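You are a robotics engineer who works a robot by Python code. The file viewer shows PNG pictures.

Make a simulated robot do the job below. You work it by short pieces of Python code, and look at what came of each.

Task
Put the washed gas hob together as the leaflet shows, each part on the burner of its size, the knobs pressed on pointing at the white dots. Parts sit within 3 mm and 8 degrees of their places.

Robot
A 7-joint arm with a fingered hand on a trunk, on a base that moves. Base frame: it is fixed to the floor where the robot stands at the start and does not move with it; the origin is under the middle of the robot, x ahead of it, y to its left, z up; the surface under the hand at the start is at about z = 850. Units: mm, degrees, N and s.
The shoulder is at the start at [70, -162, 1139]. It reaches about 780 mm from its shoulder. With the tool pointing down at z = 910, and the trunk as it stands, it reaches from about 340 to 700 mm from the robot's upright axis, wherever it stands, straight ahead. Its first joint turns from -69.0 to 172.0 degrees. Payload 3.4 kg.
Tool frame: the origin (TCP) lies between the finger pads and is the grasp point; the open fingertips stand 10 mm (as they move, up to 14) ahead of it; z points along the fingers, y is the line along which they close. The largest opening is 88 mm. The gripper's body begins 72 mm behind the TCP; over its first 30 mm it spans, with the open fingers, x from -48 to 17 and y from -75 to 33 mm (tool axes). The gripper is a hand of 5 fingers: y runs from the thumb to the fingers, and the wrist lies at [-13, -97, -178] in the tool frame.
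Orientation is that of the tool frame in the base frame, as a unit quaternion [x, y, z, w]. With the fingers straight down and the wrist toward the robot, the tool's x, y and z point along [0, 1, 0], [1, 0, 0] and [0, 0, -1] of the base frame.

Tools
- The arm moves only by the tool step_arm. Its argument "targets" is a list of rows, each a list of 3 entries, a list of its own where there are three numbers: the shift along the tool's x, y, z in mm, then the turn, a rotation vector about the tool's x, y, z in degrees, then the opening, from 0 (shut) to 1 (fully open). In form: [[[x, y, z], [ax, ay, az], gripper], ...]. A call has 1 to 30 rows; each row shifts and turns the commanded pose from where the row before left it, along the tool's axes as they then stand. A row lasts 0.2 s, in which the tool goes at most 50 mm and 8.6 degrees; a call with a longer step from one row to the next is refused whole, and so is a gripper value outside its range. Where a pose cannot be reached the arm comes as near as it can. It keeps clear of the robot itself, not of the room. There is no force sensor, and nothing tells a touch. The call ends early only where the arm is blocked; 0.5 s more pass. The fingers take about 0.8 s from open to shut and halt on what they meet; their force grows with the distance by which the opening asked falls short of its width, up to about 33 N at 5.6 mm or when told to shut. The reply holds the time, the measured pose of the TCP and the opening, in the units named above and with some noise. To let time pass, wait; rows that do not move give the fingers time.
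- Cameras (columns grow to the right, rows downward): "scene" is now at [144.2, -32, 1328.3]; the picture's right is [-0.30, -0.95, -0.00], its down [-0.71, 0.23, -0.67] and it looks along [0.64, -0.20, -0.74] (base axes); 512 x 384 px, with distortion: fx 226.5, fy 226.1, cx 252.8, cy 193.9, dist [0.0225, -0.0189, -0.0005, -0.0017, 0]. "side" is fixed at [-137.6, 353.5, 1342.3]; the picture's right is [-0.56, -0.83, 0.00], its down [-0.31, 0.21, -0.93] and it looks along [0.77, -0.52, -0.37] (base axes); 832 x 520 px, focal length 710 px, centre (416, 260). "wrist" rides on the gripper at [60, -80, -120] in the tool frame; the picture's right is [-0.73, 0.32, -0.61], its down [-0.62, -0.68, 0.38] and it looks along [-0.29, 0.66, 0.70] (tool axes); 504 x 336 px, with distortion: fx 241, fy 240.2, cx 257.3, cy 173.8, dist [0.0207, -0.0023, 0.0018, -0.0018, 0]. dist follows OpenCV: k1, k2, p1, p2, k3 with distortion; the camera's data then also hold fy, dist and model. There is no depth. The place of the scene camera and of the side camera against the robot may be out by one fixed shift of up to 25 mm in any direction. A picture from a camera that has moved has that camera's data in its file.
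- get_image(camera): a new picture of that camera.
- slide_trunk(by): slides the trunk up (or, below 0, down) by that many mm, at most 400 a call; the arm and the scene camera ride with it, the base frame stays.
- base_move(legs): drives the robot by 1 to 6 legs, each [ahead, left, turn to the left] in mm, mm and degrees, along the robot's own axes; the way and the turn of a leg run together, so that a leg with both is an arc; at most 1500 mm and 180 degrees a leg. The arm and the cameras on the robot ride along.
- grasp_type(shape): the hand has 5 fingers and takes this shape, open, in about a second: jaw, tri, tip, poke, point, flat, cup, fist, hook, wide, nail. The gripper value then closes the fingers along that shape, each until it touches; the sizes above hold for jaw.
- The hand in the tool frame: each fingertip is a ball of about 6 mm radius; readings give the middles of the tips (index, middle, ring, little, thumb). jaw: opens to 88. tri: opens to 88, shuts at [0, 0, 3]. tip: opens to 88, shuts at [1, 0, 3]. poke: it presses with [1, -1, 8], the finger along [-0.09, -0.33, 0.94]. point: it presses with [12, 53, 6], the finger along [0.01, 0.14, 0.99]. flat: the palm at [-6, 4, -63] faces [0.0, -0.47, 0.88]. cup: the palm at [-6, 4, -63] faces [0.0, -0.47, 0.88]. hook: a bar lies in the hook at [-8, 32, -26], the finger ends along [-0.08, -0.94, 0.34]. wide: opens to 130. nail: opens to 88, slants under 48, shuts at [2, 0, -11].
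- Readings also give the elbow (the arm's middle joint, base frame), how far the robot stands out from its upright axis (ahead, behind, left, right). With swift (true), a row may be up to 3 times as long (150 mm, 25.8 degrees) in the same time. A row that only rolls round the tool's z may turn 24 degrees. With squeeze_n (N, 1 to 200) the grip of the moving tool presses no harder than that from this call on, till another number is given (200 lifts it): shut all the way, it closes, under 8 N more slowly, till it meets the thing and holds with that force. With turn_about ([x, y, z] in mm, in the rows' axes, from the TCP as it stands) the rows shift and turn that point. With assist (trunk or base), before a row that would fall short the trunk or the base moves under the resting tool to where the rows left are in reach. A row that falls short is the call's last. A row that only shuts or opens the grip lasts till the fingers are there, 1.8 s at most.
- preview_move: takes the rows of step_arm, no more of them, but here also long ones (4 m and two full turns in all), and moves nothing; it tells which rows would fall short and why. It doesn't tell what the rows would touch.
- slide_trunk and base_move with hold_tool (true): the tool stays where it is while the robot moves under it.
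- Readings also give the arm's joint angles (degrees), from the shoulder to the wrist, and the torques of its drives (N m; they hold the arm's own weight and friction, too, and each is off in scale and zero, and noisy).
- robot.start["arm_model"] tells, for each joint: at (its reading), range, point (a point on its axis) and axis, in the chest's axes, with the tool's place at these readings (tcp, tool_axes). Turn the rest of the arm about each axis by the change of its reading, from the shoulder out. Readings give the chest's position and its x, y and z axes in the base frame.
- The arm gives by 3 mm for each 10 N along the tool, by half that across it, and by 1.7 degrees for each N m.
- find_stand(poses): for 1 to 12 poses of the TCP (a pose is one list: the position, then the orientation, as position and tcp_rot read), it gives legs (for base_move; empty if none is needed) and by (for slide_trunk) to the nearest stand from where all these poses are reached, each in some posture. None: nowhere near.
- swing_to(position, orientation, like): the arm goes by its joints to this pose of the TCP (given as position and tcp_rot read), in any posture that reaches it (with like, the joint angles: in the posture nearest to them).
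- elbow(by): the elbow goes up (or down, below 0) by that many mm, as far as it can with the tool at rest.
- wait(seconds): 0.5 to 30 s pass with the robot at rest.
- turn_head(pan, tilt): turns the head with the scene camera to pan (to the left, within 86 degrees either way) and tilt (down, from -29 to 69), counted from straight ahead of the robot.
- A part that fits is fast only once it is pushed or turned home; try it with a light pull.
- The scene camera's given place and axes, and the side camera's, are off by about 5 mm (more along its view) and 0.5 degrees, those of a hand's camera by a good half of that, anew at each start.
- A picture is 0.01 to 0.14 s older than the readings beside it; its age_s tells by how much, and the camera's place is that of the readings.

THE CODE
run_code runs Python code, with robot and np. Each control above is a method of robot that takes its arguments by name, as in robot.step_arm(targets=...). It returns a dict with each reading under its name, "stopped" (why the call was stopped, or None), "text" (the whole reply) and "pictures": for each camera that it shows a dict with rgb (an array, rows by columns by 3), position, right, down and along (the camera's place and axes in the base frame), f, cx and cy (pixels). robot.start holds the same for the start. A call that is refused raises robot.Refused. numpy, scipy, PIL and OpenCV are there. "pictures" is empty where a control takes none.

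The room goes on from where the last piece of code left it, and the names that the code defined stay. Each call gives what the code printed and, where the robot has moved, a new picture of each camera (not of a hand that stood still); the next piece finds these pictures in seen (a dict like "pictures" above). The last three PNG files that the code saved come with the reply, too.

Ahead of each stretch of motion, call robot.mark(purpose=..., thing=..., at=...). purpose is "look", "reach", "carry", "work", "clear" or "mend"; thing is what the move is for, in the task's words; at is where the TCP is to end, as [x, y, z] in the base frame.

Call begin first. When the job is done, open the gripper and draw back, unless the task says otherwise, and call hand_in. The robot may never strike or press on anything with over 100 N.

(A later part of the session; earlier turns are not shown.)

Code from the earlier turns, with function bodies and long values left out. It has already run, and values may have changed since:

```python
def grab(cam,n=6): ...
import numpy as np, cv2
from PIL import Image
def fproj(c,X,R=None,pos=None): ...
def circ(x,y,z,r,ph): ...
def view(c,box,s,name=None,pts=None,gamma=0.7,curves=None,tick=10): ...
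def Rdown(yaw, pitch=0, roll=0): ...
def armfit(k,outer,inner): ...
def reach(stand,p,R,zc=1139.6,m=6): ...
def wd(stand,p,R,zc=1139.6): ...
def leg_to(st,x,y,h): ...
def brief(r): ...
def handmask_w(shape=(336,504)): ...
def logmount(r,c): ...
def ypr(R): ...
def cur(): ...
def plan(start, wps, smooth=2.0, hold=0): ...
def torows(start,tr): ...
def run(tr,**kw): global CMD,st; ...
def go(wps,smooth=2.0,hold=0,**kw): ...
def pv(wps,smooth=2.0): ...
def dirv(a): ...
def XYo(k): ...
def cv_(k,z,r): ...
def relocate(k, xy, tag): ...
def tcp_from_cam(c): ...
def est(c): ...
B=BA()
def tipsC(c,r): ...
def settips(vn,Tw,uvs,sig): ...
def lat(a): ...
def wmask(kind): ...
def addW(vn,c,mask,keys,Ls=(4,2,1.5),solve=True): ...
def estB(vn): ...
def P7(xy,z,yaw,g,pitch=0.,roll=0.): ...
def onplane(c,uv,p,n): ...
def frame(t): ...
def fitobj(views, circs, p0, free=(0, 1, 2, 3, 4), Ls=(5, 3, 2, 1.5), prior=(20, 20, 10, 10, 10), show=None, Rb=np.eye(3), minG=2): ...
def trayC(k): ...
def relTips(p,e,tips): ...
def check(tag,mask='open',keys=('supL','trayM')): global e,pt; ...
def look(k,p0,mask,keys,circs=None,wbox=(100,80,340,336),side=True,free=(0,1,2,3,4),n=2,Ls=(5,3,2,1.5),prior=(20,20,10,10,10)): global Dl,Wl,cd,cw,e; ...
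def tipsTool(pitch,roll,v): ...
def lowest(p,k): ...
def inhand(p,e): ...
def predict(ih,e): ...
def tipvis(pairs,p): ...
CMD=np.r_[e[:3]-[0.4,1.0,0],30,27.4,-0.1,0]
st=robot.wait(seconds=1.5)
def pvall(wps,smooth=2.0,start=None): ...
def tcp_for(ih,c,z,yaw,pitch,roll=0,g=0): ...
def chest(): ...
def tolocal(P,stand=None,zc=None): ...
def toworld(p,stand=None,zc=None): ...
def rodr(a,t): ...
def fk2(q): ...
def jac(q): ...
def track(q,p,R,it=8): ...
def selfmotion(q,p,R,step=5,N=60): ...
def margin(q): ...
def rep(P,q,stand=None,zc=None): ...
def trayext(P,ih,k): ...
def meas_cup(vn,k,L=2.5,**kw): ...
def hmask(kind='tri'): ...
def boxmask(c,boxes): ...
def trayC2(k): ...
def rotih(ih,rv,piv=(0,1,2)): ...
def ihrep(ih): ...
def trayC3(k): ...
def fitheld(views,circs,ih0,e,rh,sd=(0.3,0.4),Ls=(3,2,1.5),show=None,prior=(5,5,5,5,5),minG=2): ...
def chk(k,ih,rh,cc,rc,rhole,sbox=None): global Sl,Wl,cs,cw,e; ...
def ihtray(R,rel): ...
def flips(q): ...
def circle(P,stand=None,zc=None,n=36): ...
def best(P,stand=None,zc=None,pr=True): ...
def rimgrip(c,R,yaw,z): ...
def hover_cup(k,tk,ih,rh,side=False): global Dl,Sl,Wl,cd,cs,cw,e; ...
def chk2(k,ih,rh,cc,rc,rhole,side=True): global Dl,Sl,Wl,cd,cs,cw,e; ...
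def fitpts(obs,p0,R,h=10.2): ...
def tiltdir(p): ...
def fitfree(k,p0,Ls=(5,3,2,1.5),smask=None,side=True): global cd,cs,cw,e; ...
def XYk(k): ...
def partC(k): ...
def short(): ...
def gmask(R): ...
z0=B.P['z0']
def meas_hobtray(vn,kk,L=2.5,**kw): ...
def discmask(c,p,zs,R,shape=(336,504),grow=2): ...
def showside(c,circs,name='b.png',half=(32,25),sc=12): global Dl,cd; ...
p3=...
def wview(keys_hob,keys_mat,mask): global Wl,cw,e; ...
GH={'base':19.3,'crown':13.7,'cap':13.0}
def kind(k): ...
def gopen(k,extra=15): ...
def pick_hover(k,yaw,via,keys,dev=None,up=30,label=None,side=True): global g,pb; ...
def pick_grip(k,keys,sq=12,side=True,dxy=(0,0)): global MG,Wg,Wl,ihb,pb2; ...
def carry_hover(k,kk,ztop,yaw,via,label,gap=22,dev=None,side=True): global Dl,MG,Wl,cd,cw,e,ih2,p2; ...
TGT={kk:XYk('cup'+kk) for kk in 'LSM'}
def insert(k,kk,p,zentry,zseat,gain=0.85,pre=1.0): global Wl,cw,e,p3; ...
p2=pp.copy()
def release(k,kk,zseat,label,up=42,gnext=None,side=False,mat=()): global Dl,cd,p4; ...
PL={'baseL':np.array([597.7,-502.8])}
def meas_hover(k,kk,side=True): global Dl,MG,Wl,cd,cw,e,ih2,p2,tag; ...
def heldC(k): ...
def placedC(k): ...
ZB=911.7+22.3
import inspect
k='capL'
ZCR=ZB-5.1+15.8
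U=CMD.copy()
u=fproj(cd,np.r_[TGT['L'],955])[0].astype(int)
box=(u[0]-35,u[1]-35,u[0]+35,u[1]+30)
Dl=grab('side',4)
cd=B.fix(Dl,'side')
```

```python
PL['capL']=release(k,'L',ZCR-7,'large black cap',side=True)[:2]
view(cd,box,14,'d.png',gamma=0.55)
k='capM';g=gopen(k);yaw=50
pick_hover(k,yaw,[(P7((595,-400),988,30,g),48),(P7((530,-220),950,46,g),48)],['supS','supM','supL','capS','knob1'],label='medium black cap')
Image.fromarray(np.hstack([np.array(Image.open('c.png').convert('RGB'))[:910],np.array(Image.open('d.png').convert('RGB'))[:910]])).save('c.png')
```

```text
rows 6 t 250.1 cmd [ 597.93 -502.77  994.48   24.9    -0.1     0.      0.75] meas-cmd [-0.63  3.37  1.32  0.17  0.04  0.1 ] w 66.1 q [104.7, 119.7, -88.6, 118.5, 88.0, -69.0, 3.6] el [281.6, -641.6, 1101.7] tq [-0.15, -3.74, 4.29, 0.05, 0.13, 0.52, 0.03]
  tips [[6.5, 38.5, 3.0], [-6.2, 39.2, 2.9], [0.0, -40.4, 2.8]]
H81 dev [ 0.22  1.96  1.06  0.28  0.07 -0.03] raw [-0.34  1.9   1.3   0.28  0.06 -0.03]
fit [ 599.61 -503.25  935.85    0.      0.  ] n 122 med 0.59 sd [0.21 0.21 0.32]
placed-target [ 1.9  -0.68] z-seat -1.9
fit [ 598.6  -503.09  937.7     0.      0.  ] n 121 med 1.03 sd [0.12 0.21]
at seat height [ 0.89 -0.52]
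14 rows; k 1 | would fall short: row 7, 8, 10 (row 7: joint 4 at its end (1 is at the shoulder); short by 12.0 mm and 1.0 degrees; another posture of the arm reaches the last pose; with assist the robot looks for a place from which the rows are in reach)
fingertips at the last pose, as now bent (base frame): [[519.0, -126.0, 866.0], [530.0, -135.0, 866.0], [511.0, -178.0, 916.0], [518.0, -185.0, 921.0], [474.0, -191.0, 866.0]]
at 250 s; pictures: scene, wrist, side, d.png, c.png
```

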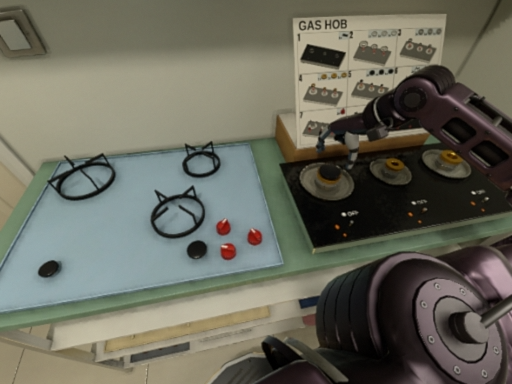

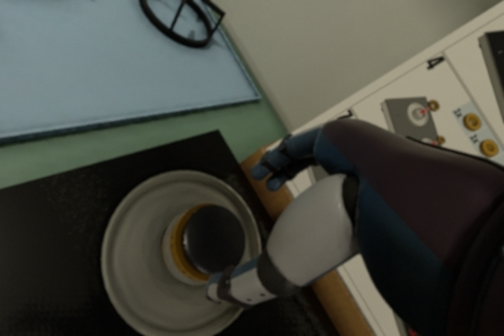

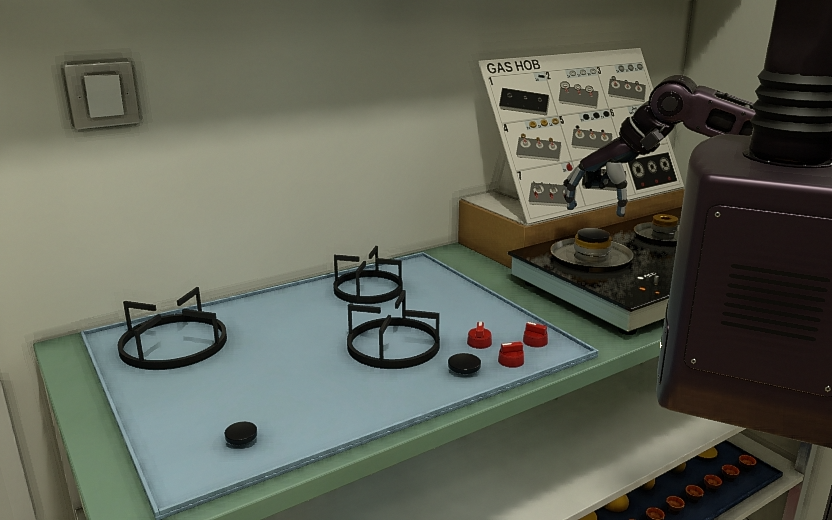

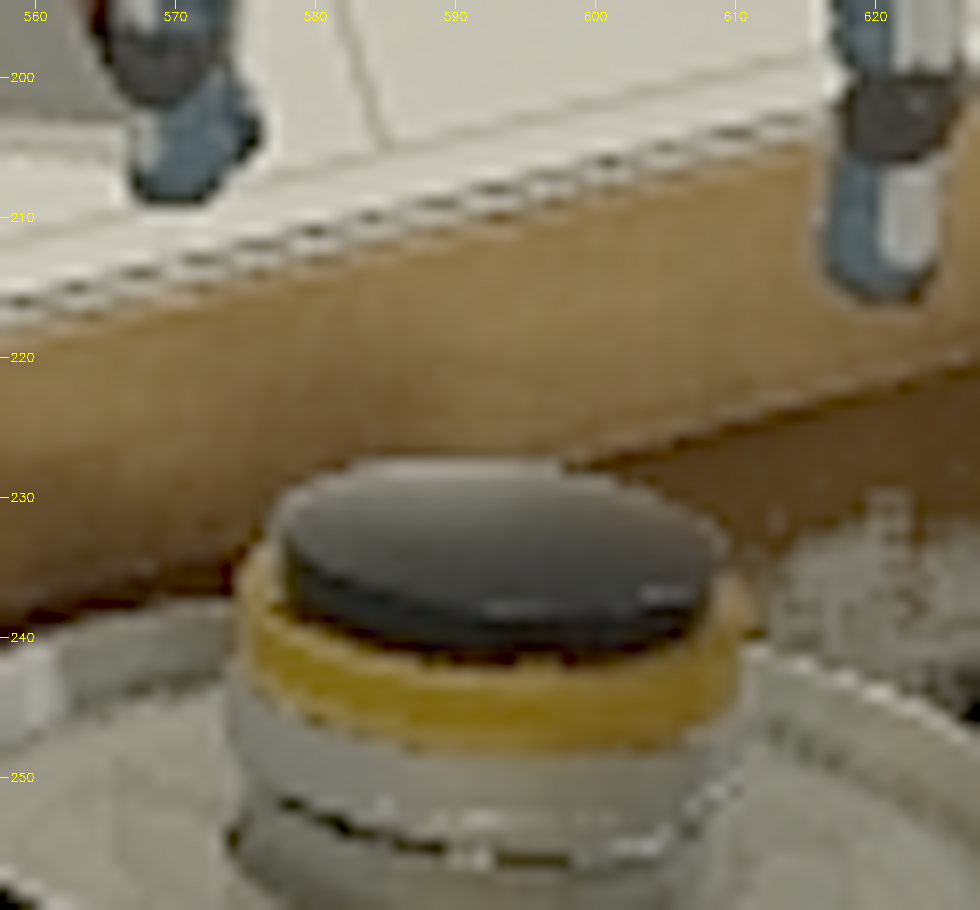

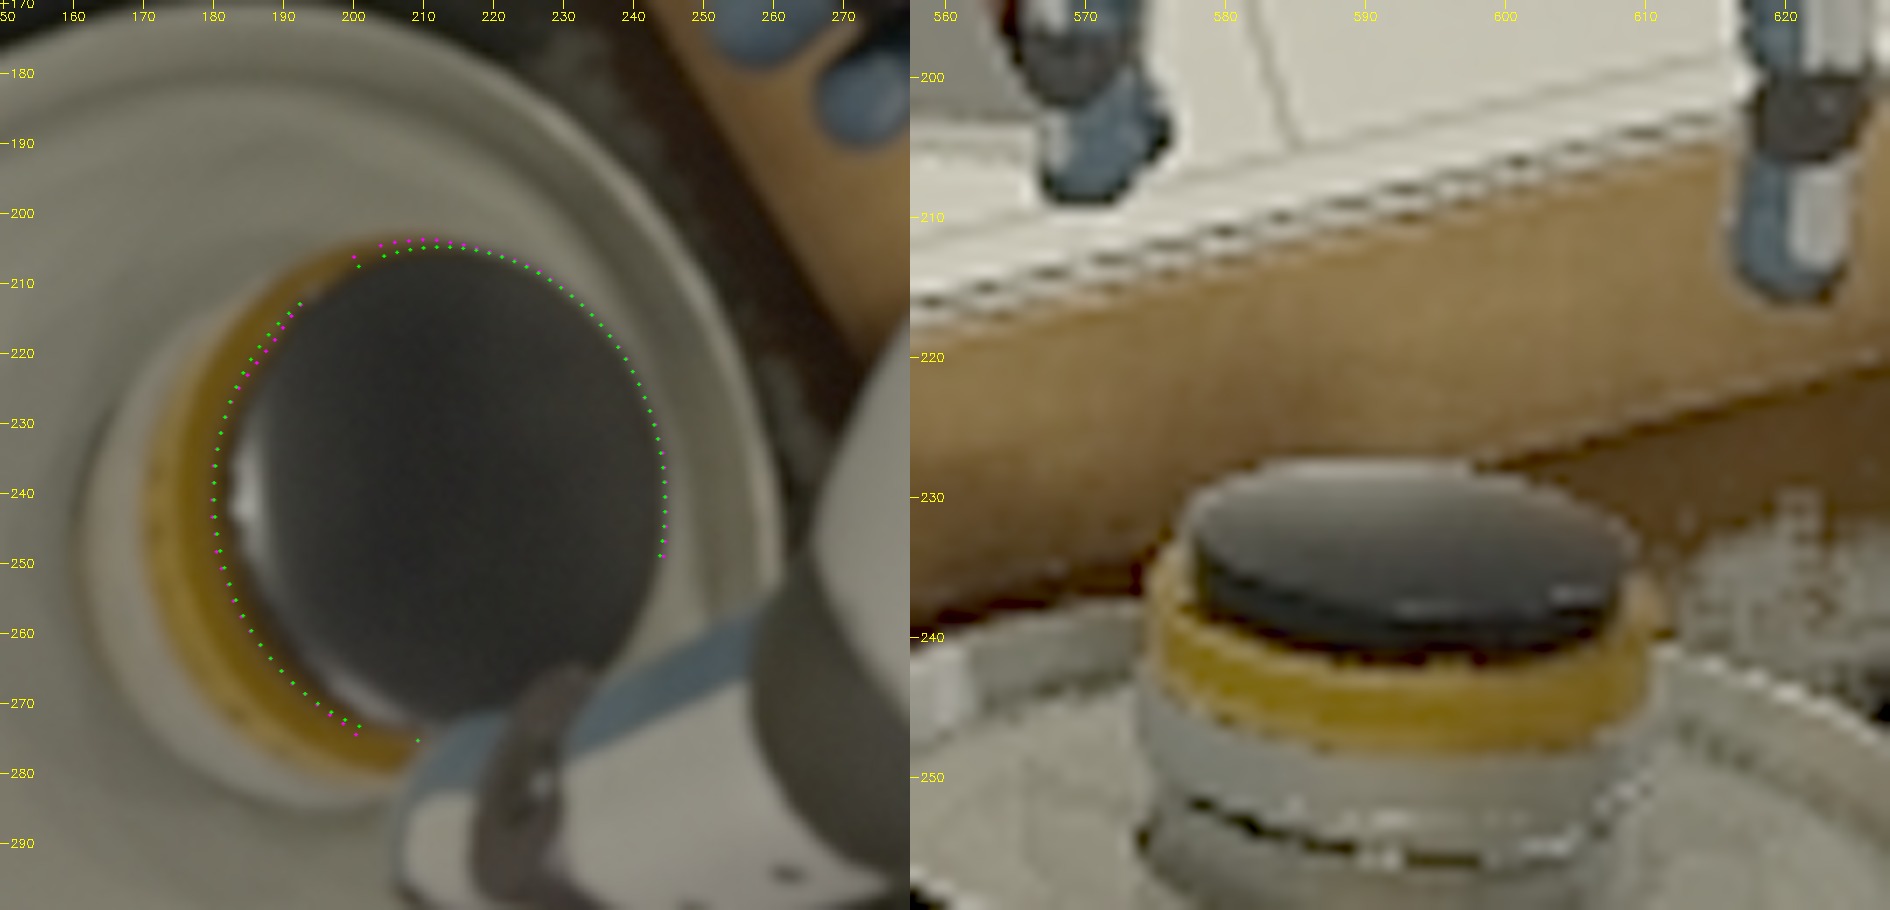

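```python
print(robot.start['arm_model']);print({a:b for a,b in st.items() if a not in('pictures','text')})
for yaw in (50,60,70,80):
    A=P7(XYk(k),z0+13+30,yaw,g);G=A.copy();G[2]-=30
    print(yaw);pvall([(P7((595,-400),988,32,g),48),(P7((545,-200),945,yaw-6,g),48),(A,22),(G,20)])
```

```text
{'at': [134.54, 52.58, -104.58, 99.69, 93.08, -80.82, 46.25], 'range': [[-66.0, 170.0], [-23.0, 147.0], [-147.0, 147.0], [2.0, 144.0], [-164.0, 164.0], [-81.0, 81.0], [-172.0, 172.0]], 'point': [[69.3, -93.0, 0.2], [69.3, -159.5, 0.3], [109.4, -233.0, 40.0], [223.7, -387.8, 142.8], [292.9, -347.7, 180.1], [406.7, -221.0, 230.1], [439.8, -221.1, 186.2]], 'axis': [[0.0, -1.0, 0.0019], [0.7018, -0.0014, -0.7124], [0.4328, -0.7934, 0.4279], [-0.5367, 0.1546, 0.8295], [0.6411, 0.7139, 0.2818], [0.5766, -0.6903, 0.437], [0.6023, -0.0022, -0.7983]], 'slides': [False, False, False, False, False, False, False], 'tcp': [503.7, -208.8, 52.3], 'tool_axes': [[0.0, 1.0, -0.0028], [1.0, 0.0, 0.0006], [0.0006, -0.0028, -1.0]]}
{'stopped': None, 'time': 250.1, 'position': [597.3, -499.4, 995.8], 'tcp_rot': [0.537, 0.844, 0.0, -0.001], 'gripper_width': 66.1, 'shape': 'tri', 'fingertips': [[6.5, 38.5, 3.0], [-6.2, 39.2, 2.9], [-21.1, -6.6, -47.1], [-30.4, -6.4, -52.0], [0.0, -40.4, 2.8]], 'joint angles': [104.7, 119.7, -88.6, 118.5, 88.0, -69.0, 3.6], 'joint torques': [-0.15, -3.74, 4.29, 0.05, 0.13, 0.52, 0.03], 'elbow': [281.6, -641.6, 1101.7], "joints allow a turn about the tool's z of": [180.0, -60.0], 'trunk travel left (down, up)': [-621.0, 319.0], 'robot x, y, heading': [108.1, -231.3, 29.8], 'stands out': [354.0, 261.0, 261.0, 530.0], 'chest position': [107.8, -235.8, 1135.5], 'chest axes': [[0.8668, 0.4987, 0.0006], [-0.4987, 0.8668, 0.0025], [0.0007, -0.0025, 1.0]], 'head pan, tilt': [-42.0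, 48.0]}
50
14 rows; k 1 | would fall short: row 11 (row 11: joint 4 at its end (1 is at the shoulder); short by 21.0 mm and 1.0 degrees; another posture of the arm reaches the last pose; with assist the robot looks for a place from which the rows are in reach)
fingertips at the last pose, as now bent (base frame): [[519.0, -125.0, 868.0], [530.0, -134.0, 868.0], [512.0, -177.0, 918.0], [518.0, -184.0, 923.0], [474.0, -190.0, 868.0]]
60
14 rows; k 1 | every row is in reach
fingertips at the last pose, as now bent (base frame): [[513.0, -122.0, 868.0], [525.0, -129.0, 868.0], [515.0, -175.0, 918.0], [522.0, -180.0, 923.0], [480.0, -194.0, 868.0]]
70
14 rows; k 1 | every row is in reach
fingertips at the last pose, as now bent (base frame): [[506.0, -120.0, 868.0], [519.0, -125.0, 868.0], [517.0, -172.0, 918.0], [525.0, -176.0, 923.0], [486.0, -197.0, 868.0]]
80
15 rows; k 1 | every row is in reach
fingertips at the last pose, as now bent (base frame): [[500.0, -120.0, 867.0], [513.0, -122.0, 867.0], [519.0, -169.0, 917.0], [528.0, -171.0, 922.0], [493.0, -199.0, 867.0]]
at 250 s; pictures: scene, wrist, side
```

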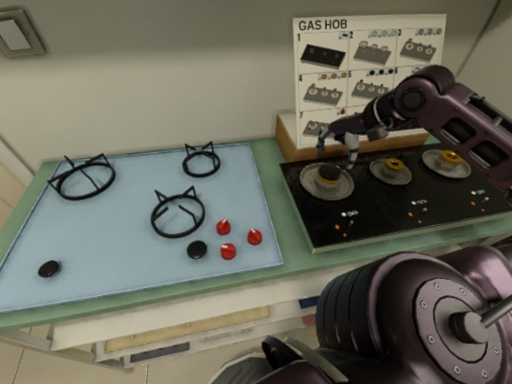

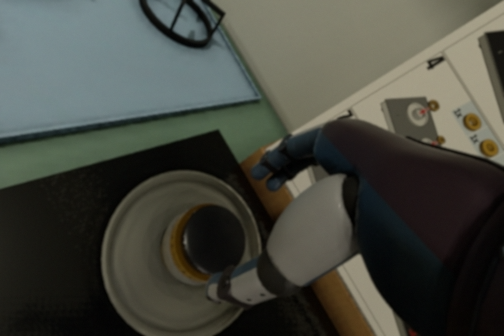

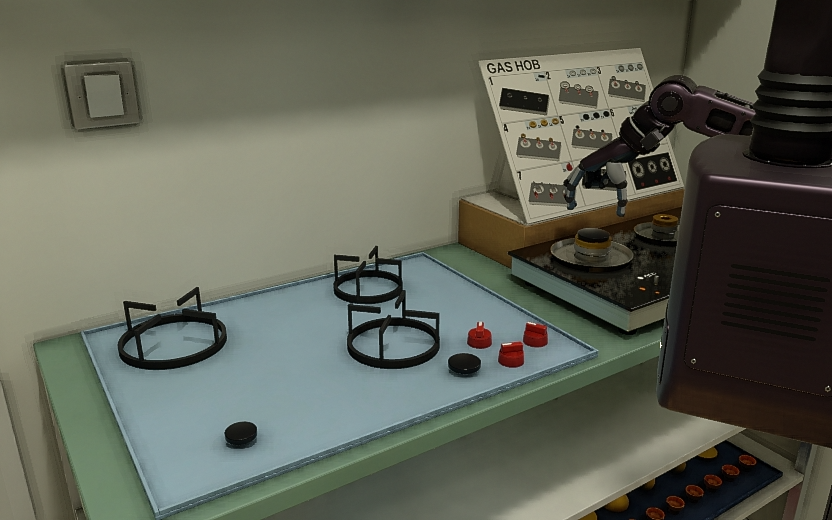

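```python
yaw=61
pick_hover(k,yaw,[(P7((595,-400),988,32,g),48),(P7((545,-200),945,yaw-5,g),48)],['supS','supM','supL','capS','knob1'],label='medium black cap')
```

```text
14 rows; k 1 | every row is in reach
fingertips at the last pose, as now bent (base frame): [[512.0, -123.0, 866.0], [524.0, -129.0, 866.0], [515.0, -175.0, 916.0], [522.0, -181.0, 921.0], [480.0, -195.0, 866.0]]
rows 12 t 253.7 cmd [ 499.49 -161.9   897.15   60.95   -0.1    -0.1     0.66] meas-cmd [ 0.41  2.2   3.85 -0.13  0.1   0.1 ] w 57.6 q [86.1, 67.0, -101.9, 142.7, 46.1, -58.4, 56.6] el [509.3, -501.6, 1121.5] tq [7.17, 0.21, 3.63, 1.24, -0.29, 0.29, 0.06]
  tips [[7.3, 35.1, 3.3], [-7.5, 34.7, 3.5], [1.0, -34.8, 2.6]]
[]
W82 pose [ 500.65 -159.91  898.3    60.81   -0.08   -0.05] dev [ 1.17  1.98  1.15 -0.14  0.02  0.05] raw dev [ 0.45  1.57  0.95 -0.1   0.05  0.04]
fit [ 500.   -161.17  855.95    0.      0.  ] n 113 med 0.43 sd [0.12 0.14]
part in tool [ 0.   -1.35 42.36]
r,h: [(37.2, 39.0), (36.9, 38.8), (21.0, 88.9), (30.7, 94.4), (33.4, 39.8)]
moved [ 0.11 -0.27]
at 254 s; pictures: scene, wrist, side, a.png, b.png
```

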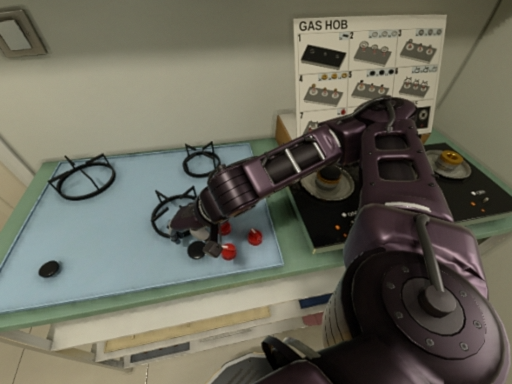

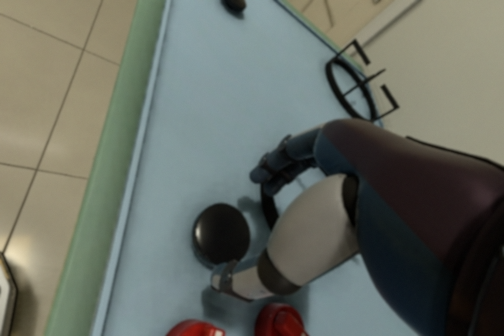

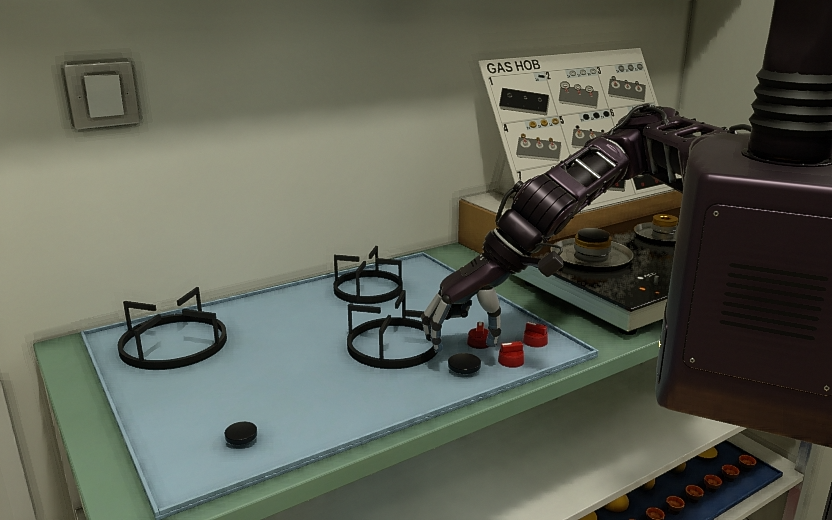

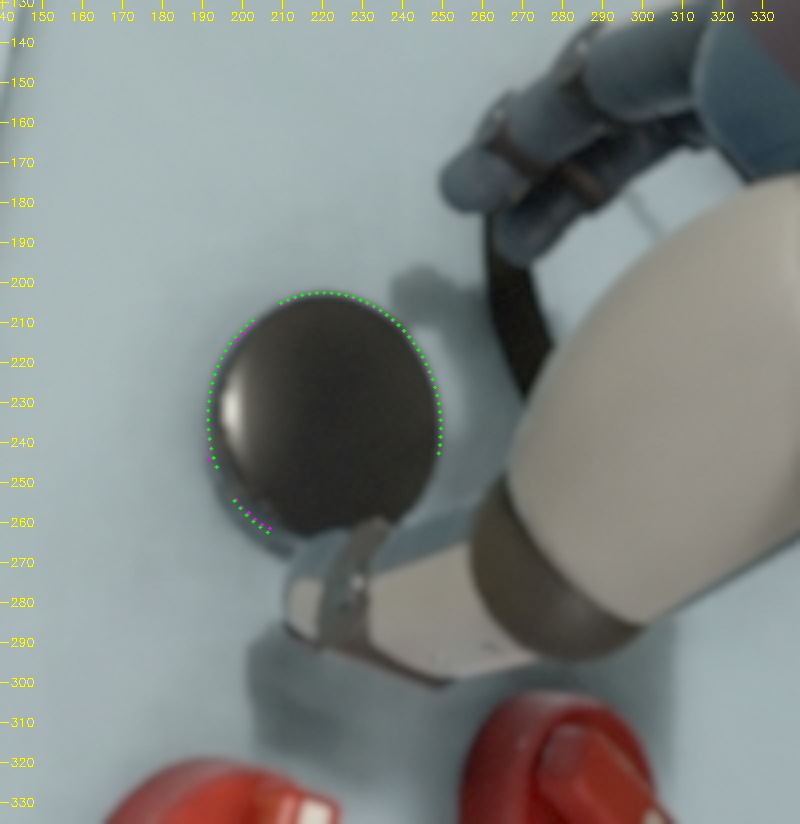

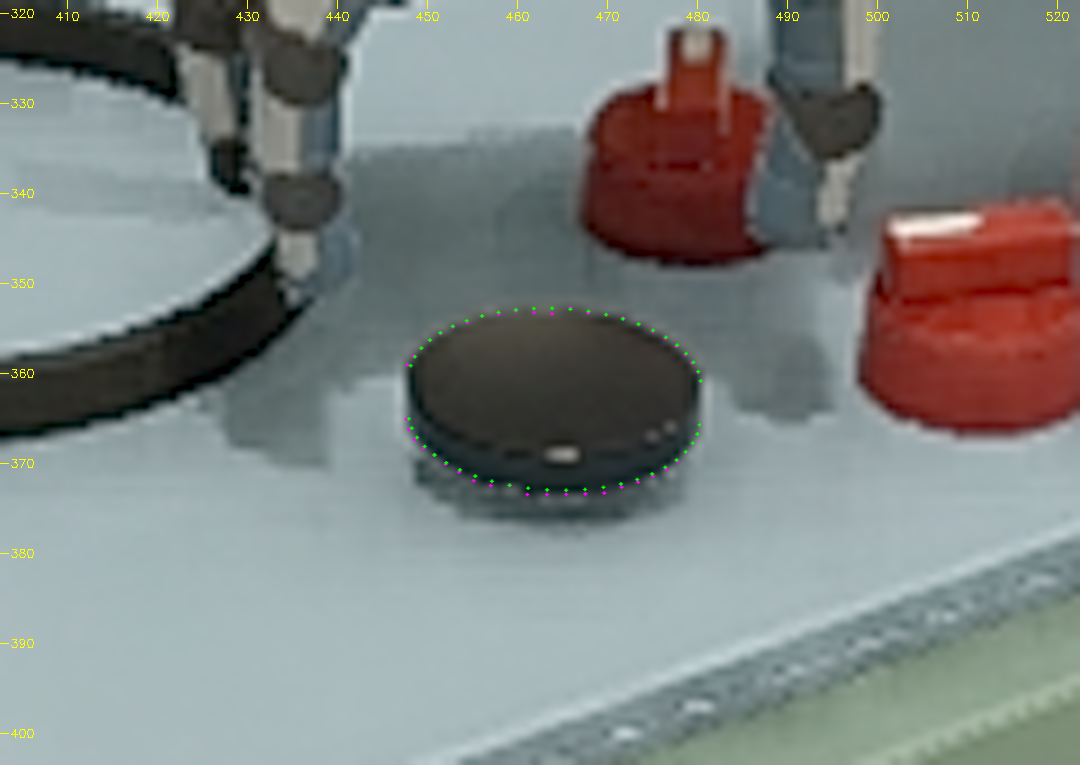

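```python
GH['cap']=13.4
ok=pick_grip(k,['supS','supM','supL','capS','knob1']);print(ok)
```

```text
rows 6 t 256.4 cmd [ 498.83 -163.15  868.19   61.14   -0.02   -0.05    0.  ] meas-cmd [-1.83  0.75  0.71  0.15 -0.09  0.02] w 37.9 q [80.6, 66.8, -103.5, 141.1, 39.1, -55.7, 57.6] el [508.7, -504.5, 1105.1] tq [7.54, 0.15, 3.85, 1.41, -0.21, 0.25, 0.07]
  tips [[8.7, 23.9, 3.5], [-7.3, 24.2, 3.1], [-0.1, -25.3, 2.8]]
W83 pose [ 498.28 -162.64  869.56   61.35   -0.24    0.  ] dev [-0.55  0.51  1.36  0.21 -0.23  0.05] raw dev [-0.76  1.88  0.94  0.24 -0.21  0.1 ]
fit [ 498.75 -162.64  855.95    0.      0.  ] n 85 med 0.58 sd [0.12 0.18]
part in tool [-0.41  0.28 13.61]
r,h: [(25.4, 10.0), (24.9, 10.4), (21.4, 62.9), (30.4, 67.2), (25.5, 10.9)]
in hand [-0.4  0.3 13.6] |v| 13.6 rel pitch -0.2 rel roll 0.0 TCP r,h 0.5 13.6
True
at 256 s; pictures: scene, wrist, side, a.png, b.png
```

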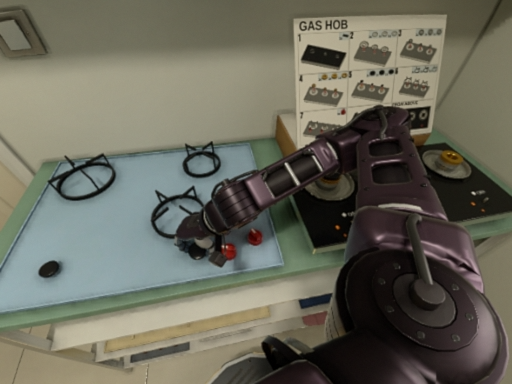

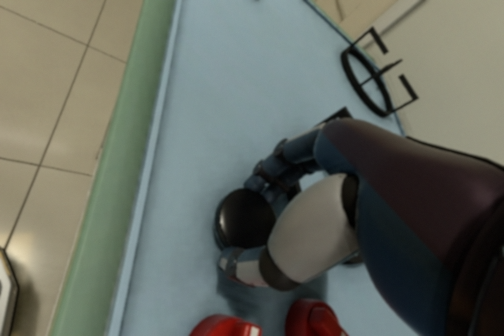

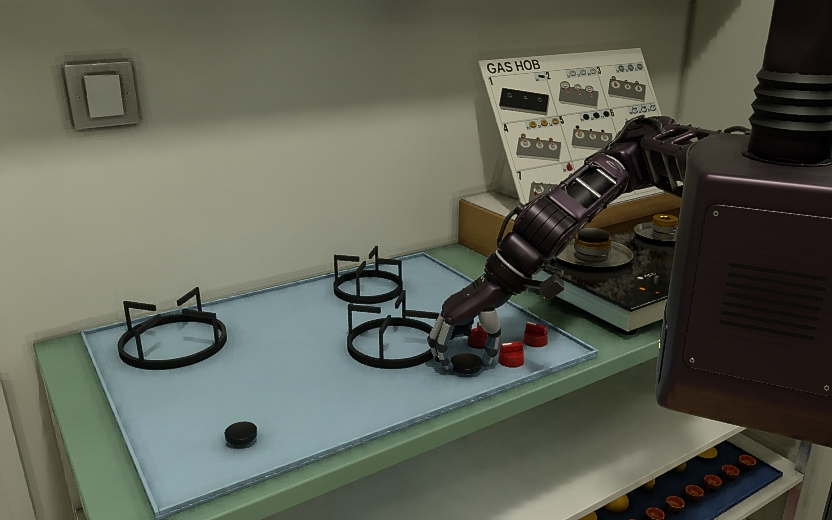

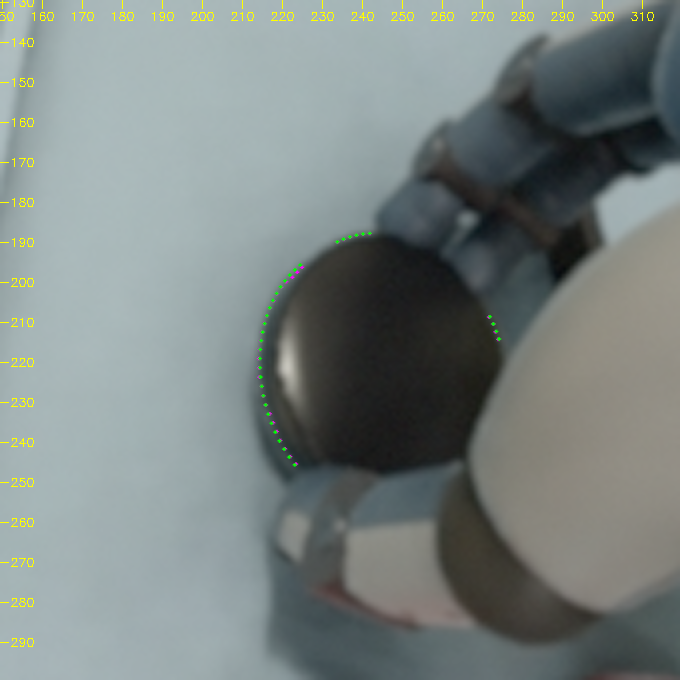

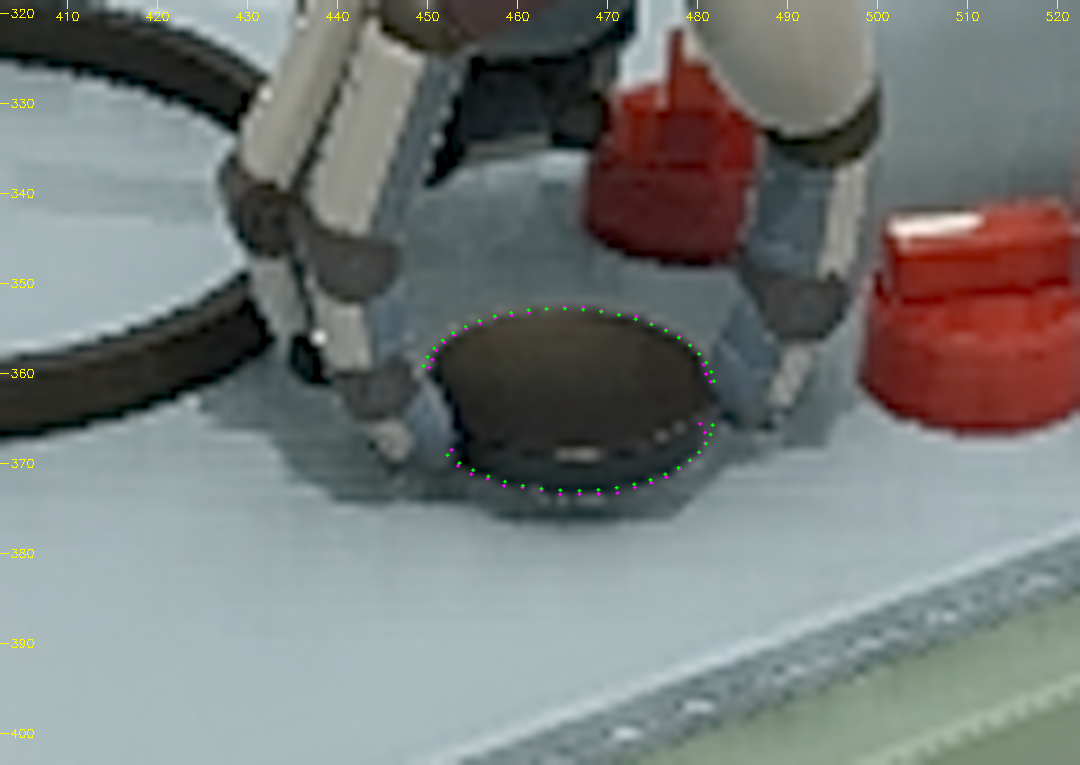

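```python
U=CMD.copy();U[2]=903;U[0]+=3;U[3]=63
carry_hover(k,'M',ZCR,-25,[(U,22),(P7((545,-215),950,56,0),40),(P7((600,-400),988,30,0),48),(P7((585,-600),988,5,0),48),(P7((590,-800),984,-21,0),45)],'medium black cap',gap=20,side=False)
```

```text
23 rows; k 1 | every row is in reach
fingertips at the last pose, as now bent (base frame): [[617.0, -855.0, 946.0], [611.0, -869.0, 946.0], [577.0, -868.0, 998.0], [573.0, -876.0, 1003.0], [569.0, -841.0, 947.0]]
rows 22 t 261.6 cmd [ 590.35 -853.59  978.51  -25.1    -0.1     0.      0.  ] meas-cmd [ 0.85 -1.91  1.19  0.45  0.13  0.25] w 35.7 q [97.5, 114.0, -81.7, 47.9, 86.1, -62.8, -14.1] el [308.3, -644.0, 1123.8] tq [-2.0, -2.32, 3.65, 1.44, 0.23, 0.47, 0.1]
  tips [[8.7, 23.9, 3.5], [-6.8, 23.6, 3.1], [0.7, -24.8, 2.1]]
[]
trayM.x=592.4(0.3) trayM.y=-853.8(0.4) trayM.R=59.0(0.0) trayM.r=23.5(0.0) cupM.x=591.4(0.3) cupM.y=-853.1(0.4) cupM.R=23.9(0.2) cupM.r=17.4(0.1)
H84 dev [ 0.37 -1.81  1.04  0.47  0.28  0.23] raw [ 0.21 -1.71  0.9   0.46  0.28  0.24]
fit [ 590.21 -855.76  965.74    0.03   -0.48] n 40 med 0.51 sd [0.31 0.14]
in hand [-0.6 -0.4 13.8] |v| 13.8 rel pitch -0.2 rel roll 0.0 TCP r,h 0.7 13.8
part-target [-1.03 -2.28]
at 262 s; pictures: scene, wrist, side, c.png, a.png
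```

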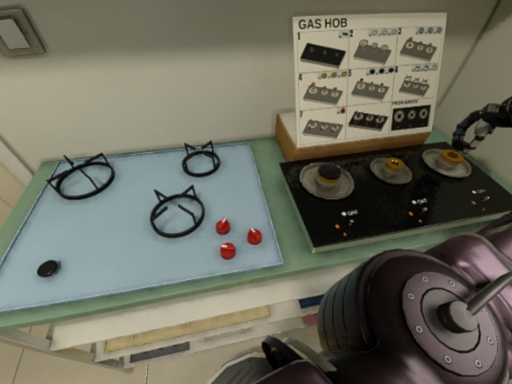

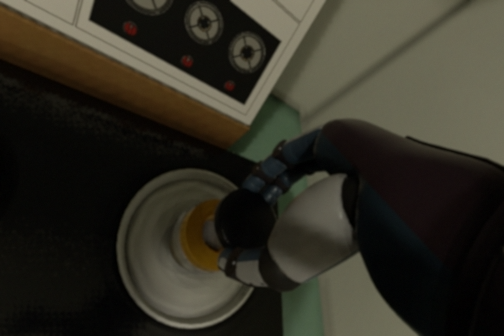

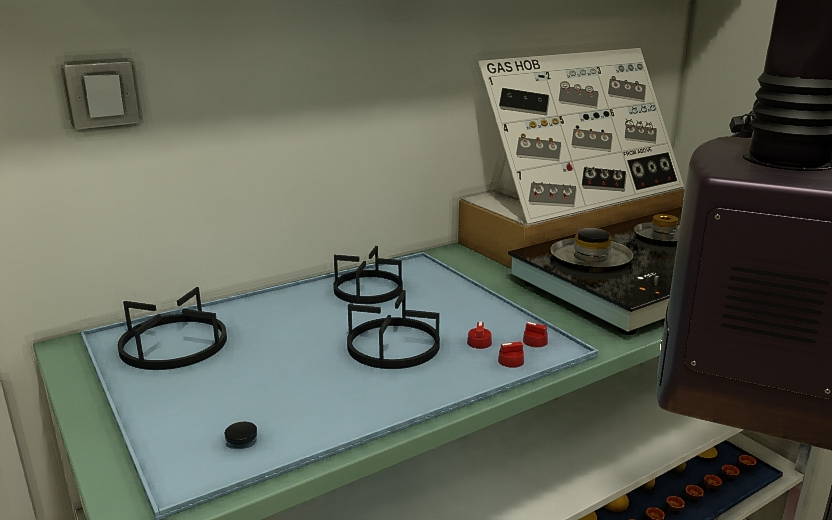

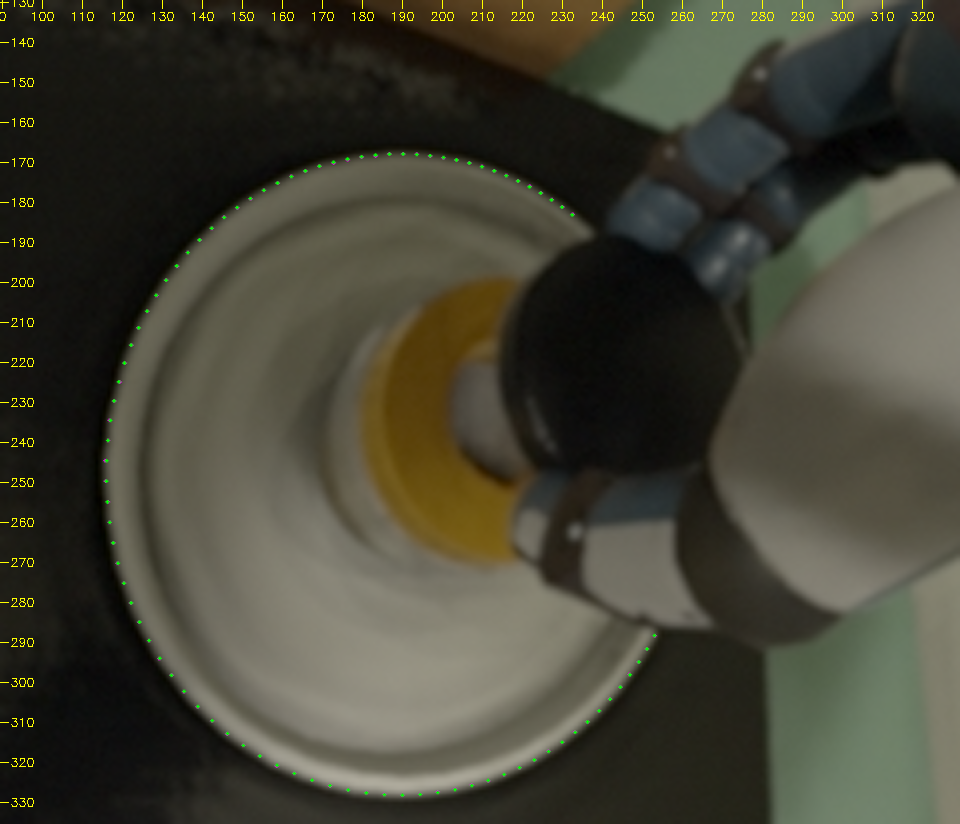

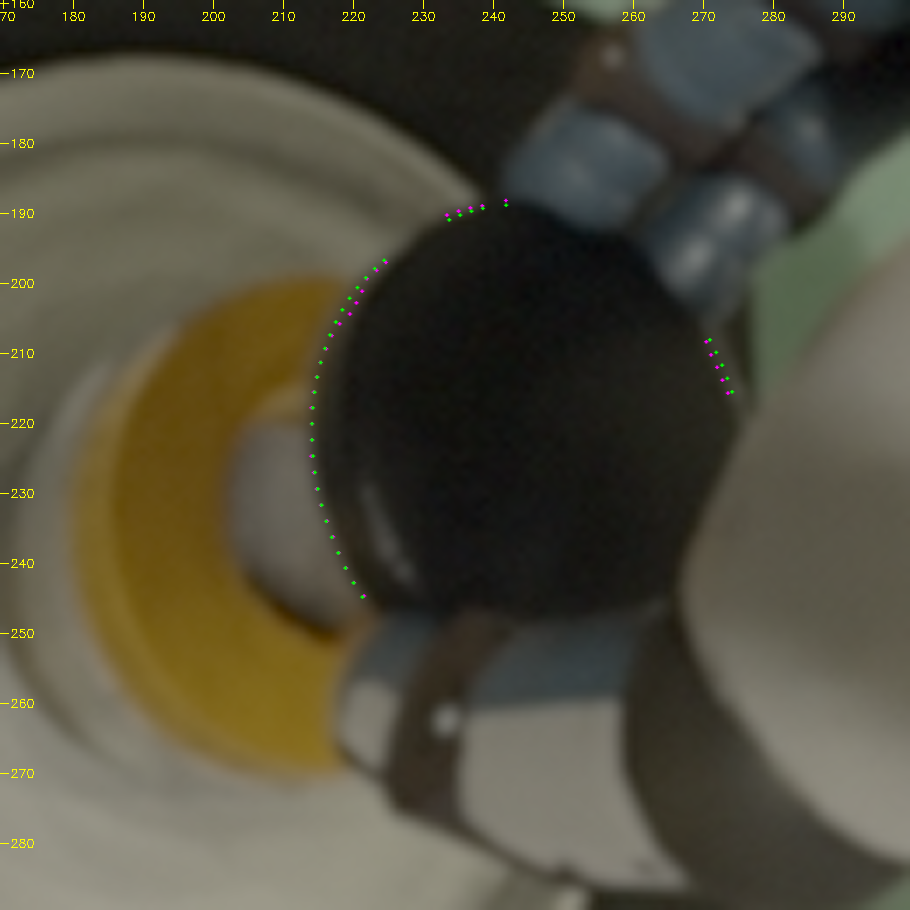

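```python
def insert2(k,kk,p,zentry,zseat,pre=0,drift=(0.6,0.5)):
    d=p[:2]-TGT[kk]+np.array(drift);T0=TGT[kk].copy()
    TGT[kk]=p[:2]-d
    try:insert(k,kk,p,zentry,zseat,gain=1.0,pre=pre)
    finally:TGT[kk]=T0
    print('true part-target',p3[:2]-T0)
insert2(k,'M',p2,ZCR,ZCR-5.5)
```

```text
rows 6 t 263.2 cmd [ 590.77 -851.8   951.97  -25.1    -0.1     0.      0.  ] meas-cmd [ 2.33  1.4   1.43 -0.22  0.22  0.19] w 36.2 q [100.8, 115.2, -88.8, 50.1, 86.8, -58.9, -12.3] el [303.9, -643.0, 1113.4] tq [-1.35, -4.12, 3.18, 0.71, 0.28, 0.36, 0.04]
  tips [[6.2, 23.5, 3.5], [-6.8, 23.6, 3.1], [1.0, -25.5, 2.2]]
dev change [ 0.66  1.44  0.44 -0.57 -0.07 -0.08] torque change [ 0.65 -1.8  -0.47 -0.73  0.05 -0.11 -0.06]
fit [ 590.41 -853.22  939.64   -0.01   -0.39] n 36 med 0.71 sd [0.3  0.18]
in hand [-1.6 -0.8 13.8] |v| 13.9 rel pitch -0.2 rel roll 0.0 TCP r,h 1.8 13.8
part-target [-0.22  0.76] above seat 0.4
true part-target [-0.82  0.26]
at 263 s; pictures: scene, wrist, side, a.png
```

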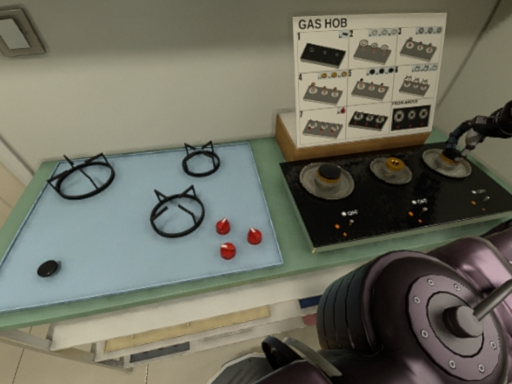

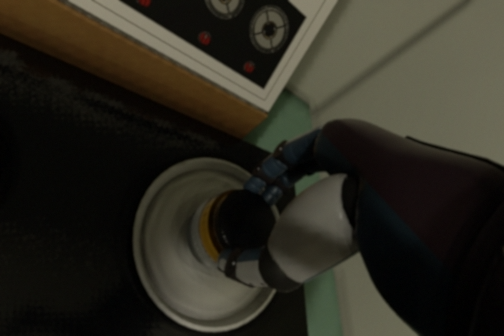

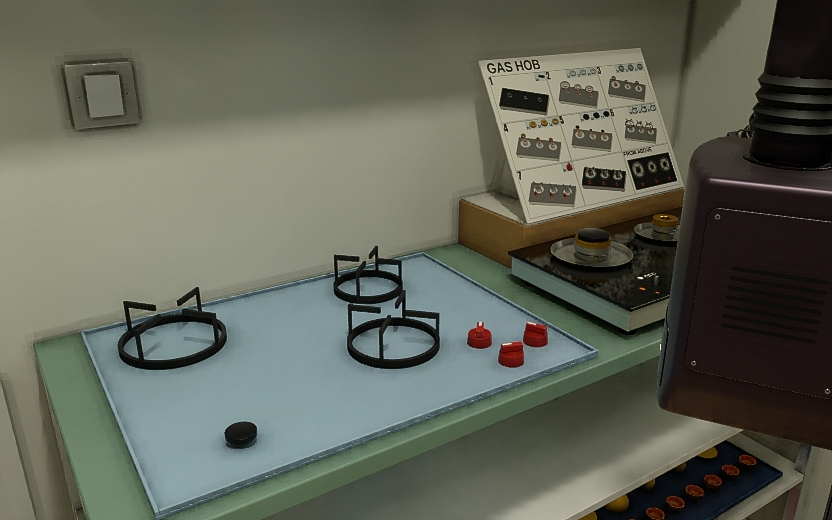

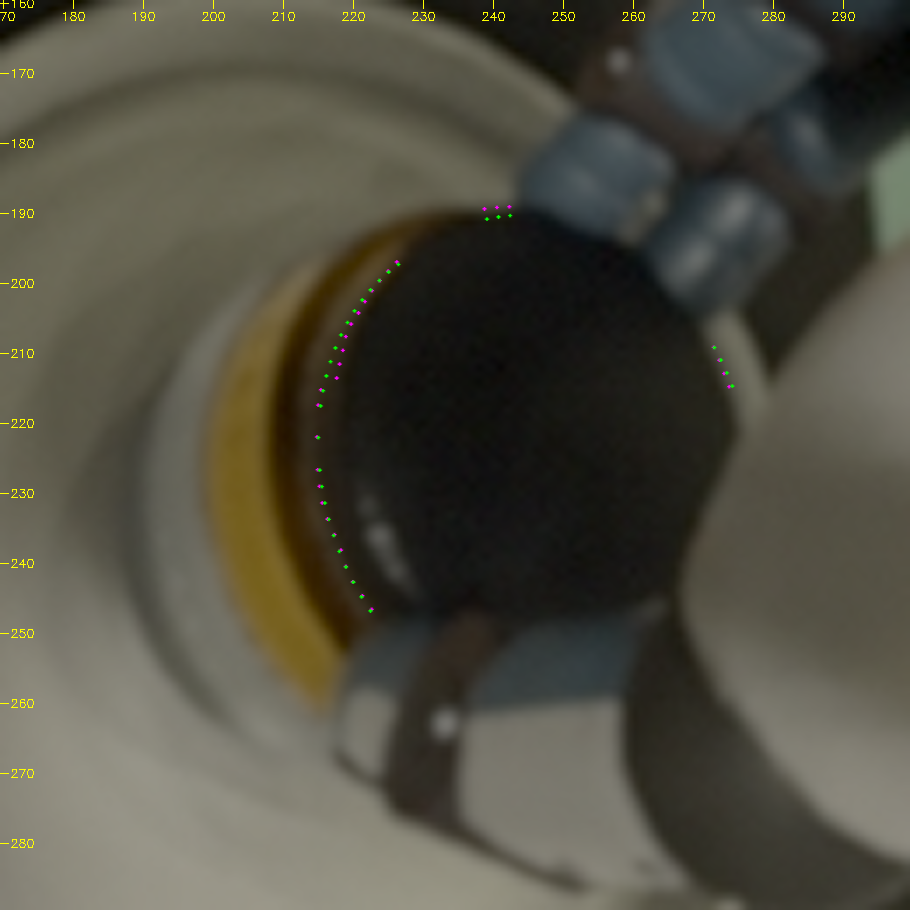

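```python
PL['capM']=release(k,'M',ZCR-7,'medium black cap',side=False)[:2]
k='capS';g=gopen(k);yaw=48
pick_hover(k,yaw,[(P7((585,-600),990,5,g),48),(P7((608,-400),988,28,g),48),(P7((585,-150),968,40,g),48),(P7((528,100),925,yaw,g),48)],['supS','supM','supL','knob1'],label='small black cap')
```

```text
rows 6 t 265.4 cmd [ 590.77 -851.8   994.97  -25.1    -0.1     0.      0.66] meas-cmd [ 1.43  1.8   0.33 -0.06  0.16  0.1 ] w 59.2 q [94.8, 114.1, -77.8, 49.7, 84.7, -64.8, -11.7] el [302.6, -642.8, 1130.0] tq [-1.56, -2.45, 3.16, 0.95, 0.19, 0.45, 0.05]
  tips [[6.9, 35.1, 2.7], [-7.0, 35.6, 3.2], [0.6, -36.8, 3.5]]
H86 dev [1.04 0.8  0.72 0.03 0.05 0.12] raw [1.99 0.53 0.88 0.05 0.09 0.13]
fit [ 590.65 -852.83  936.57    0.      0.  ] n 71 med 0.56 sd [0.23 0.52 0.87]
placed-target [-0.58  0.65] z-seat -1.1
fit [ 590.53 -852.11  937.7     0.      0.  ] n 67 med 0.55 sd [0.17 0.18]
at seat height [-0.7   1.37]
26 rows; k 1 | every row is in reach
fingertips at the last pose, as now bent (base frame): [[537.0, 173.0, 866.0], [547.0, 164.0, 866.0], [530.0, 124.0, 915.0], [538.0, 117.0, 921.0], [495.0, 116.0, 866.0]]
rows 25 t 271.4 cmd [519.49 141.35 897.55  47.95  -0.1   -0.1    0.57] meas-cmd [-1.39  0.55  3.15  0.11  0.08 -0.15] w 50.2 q [89.2, 6.5, -100.1, 85.6, 54.3, -64.8, 72.1] el [522.8, -192.5, 1123.7] tq [13.94, -0.6, 4.63, -0.18, -0.27, 0.12, 0.01]
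  tips [[6.5, 30.6, 2.5], [-6.6, 30.8, 3.3], [-0.3, -31.2, 3.8]]
[]
W87 pose [520.33 141.13 900.64  48.19  -0.16  -0.25] dev [ 0.83 -0.21  3.1   0.24 -0.06 -0.15] raw dev [ 0.84 -0.21  3.1   0.23 -0.05 -0.15]
fit [519.77 142.01 855.95   0.     0.  ] n 116 med 0.44 sd [0.11 0.13]
part in tool [ 1.2   0.4  44.69]
r,h: [(30.8, 42.1), (31.4, 41.3), (22.8, 91.2), (31.1, 97.3), (31.5, 41.0)]
moved [-0.13 -0.33]
at 271 s; pictures: scene, wrist, side, c.png, a.png, b.png
```

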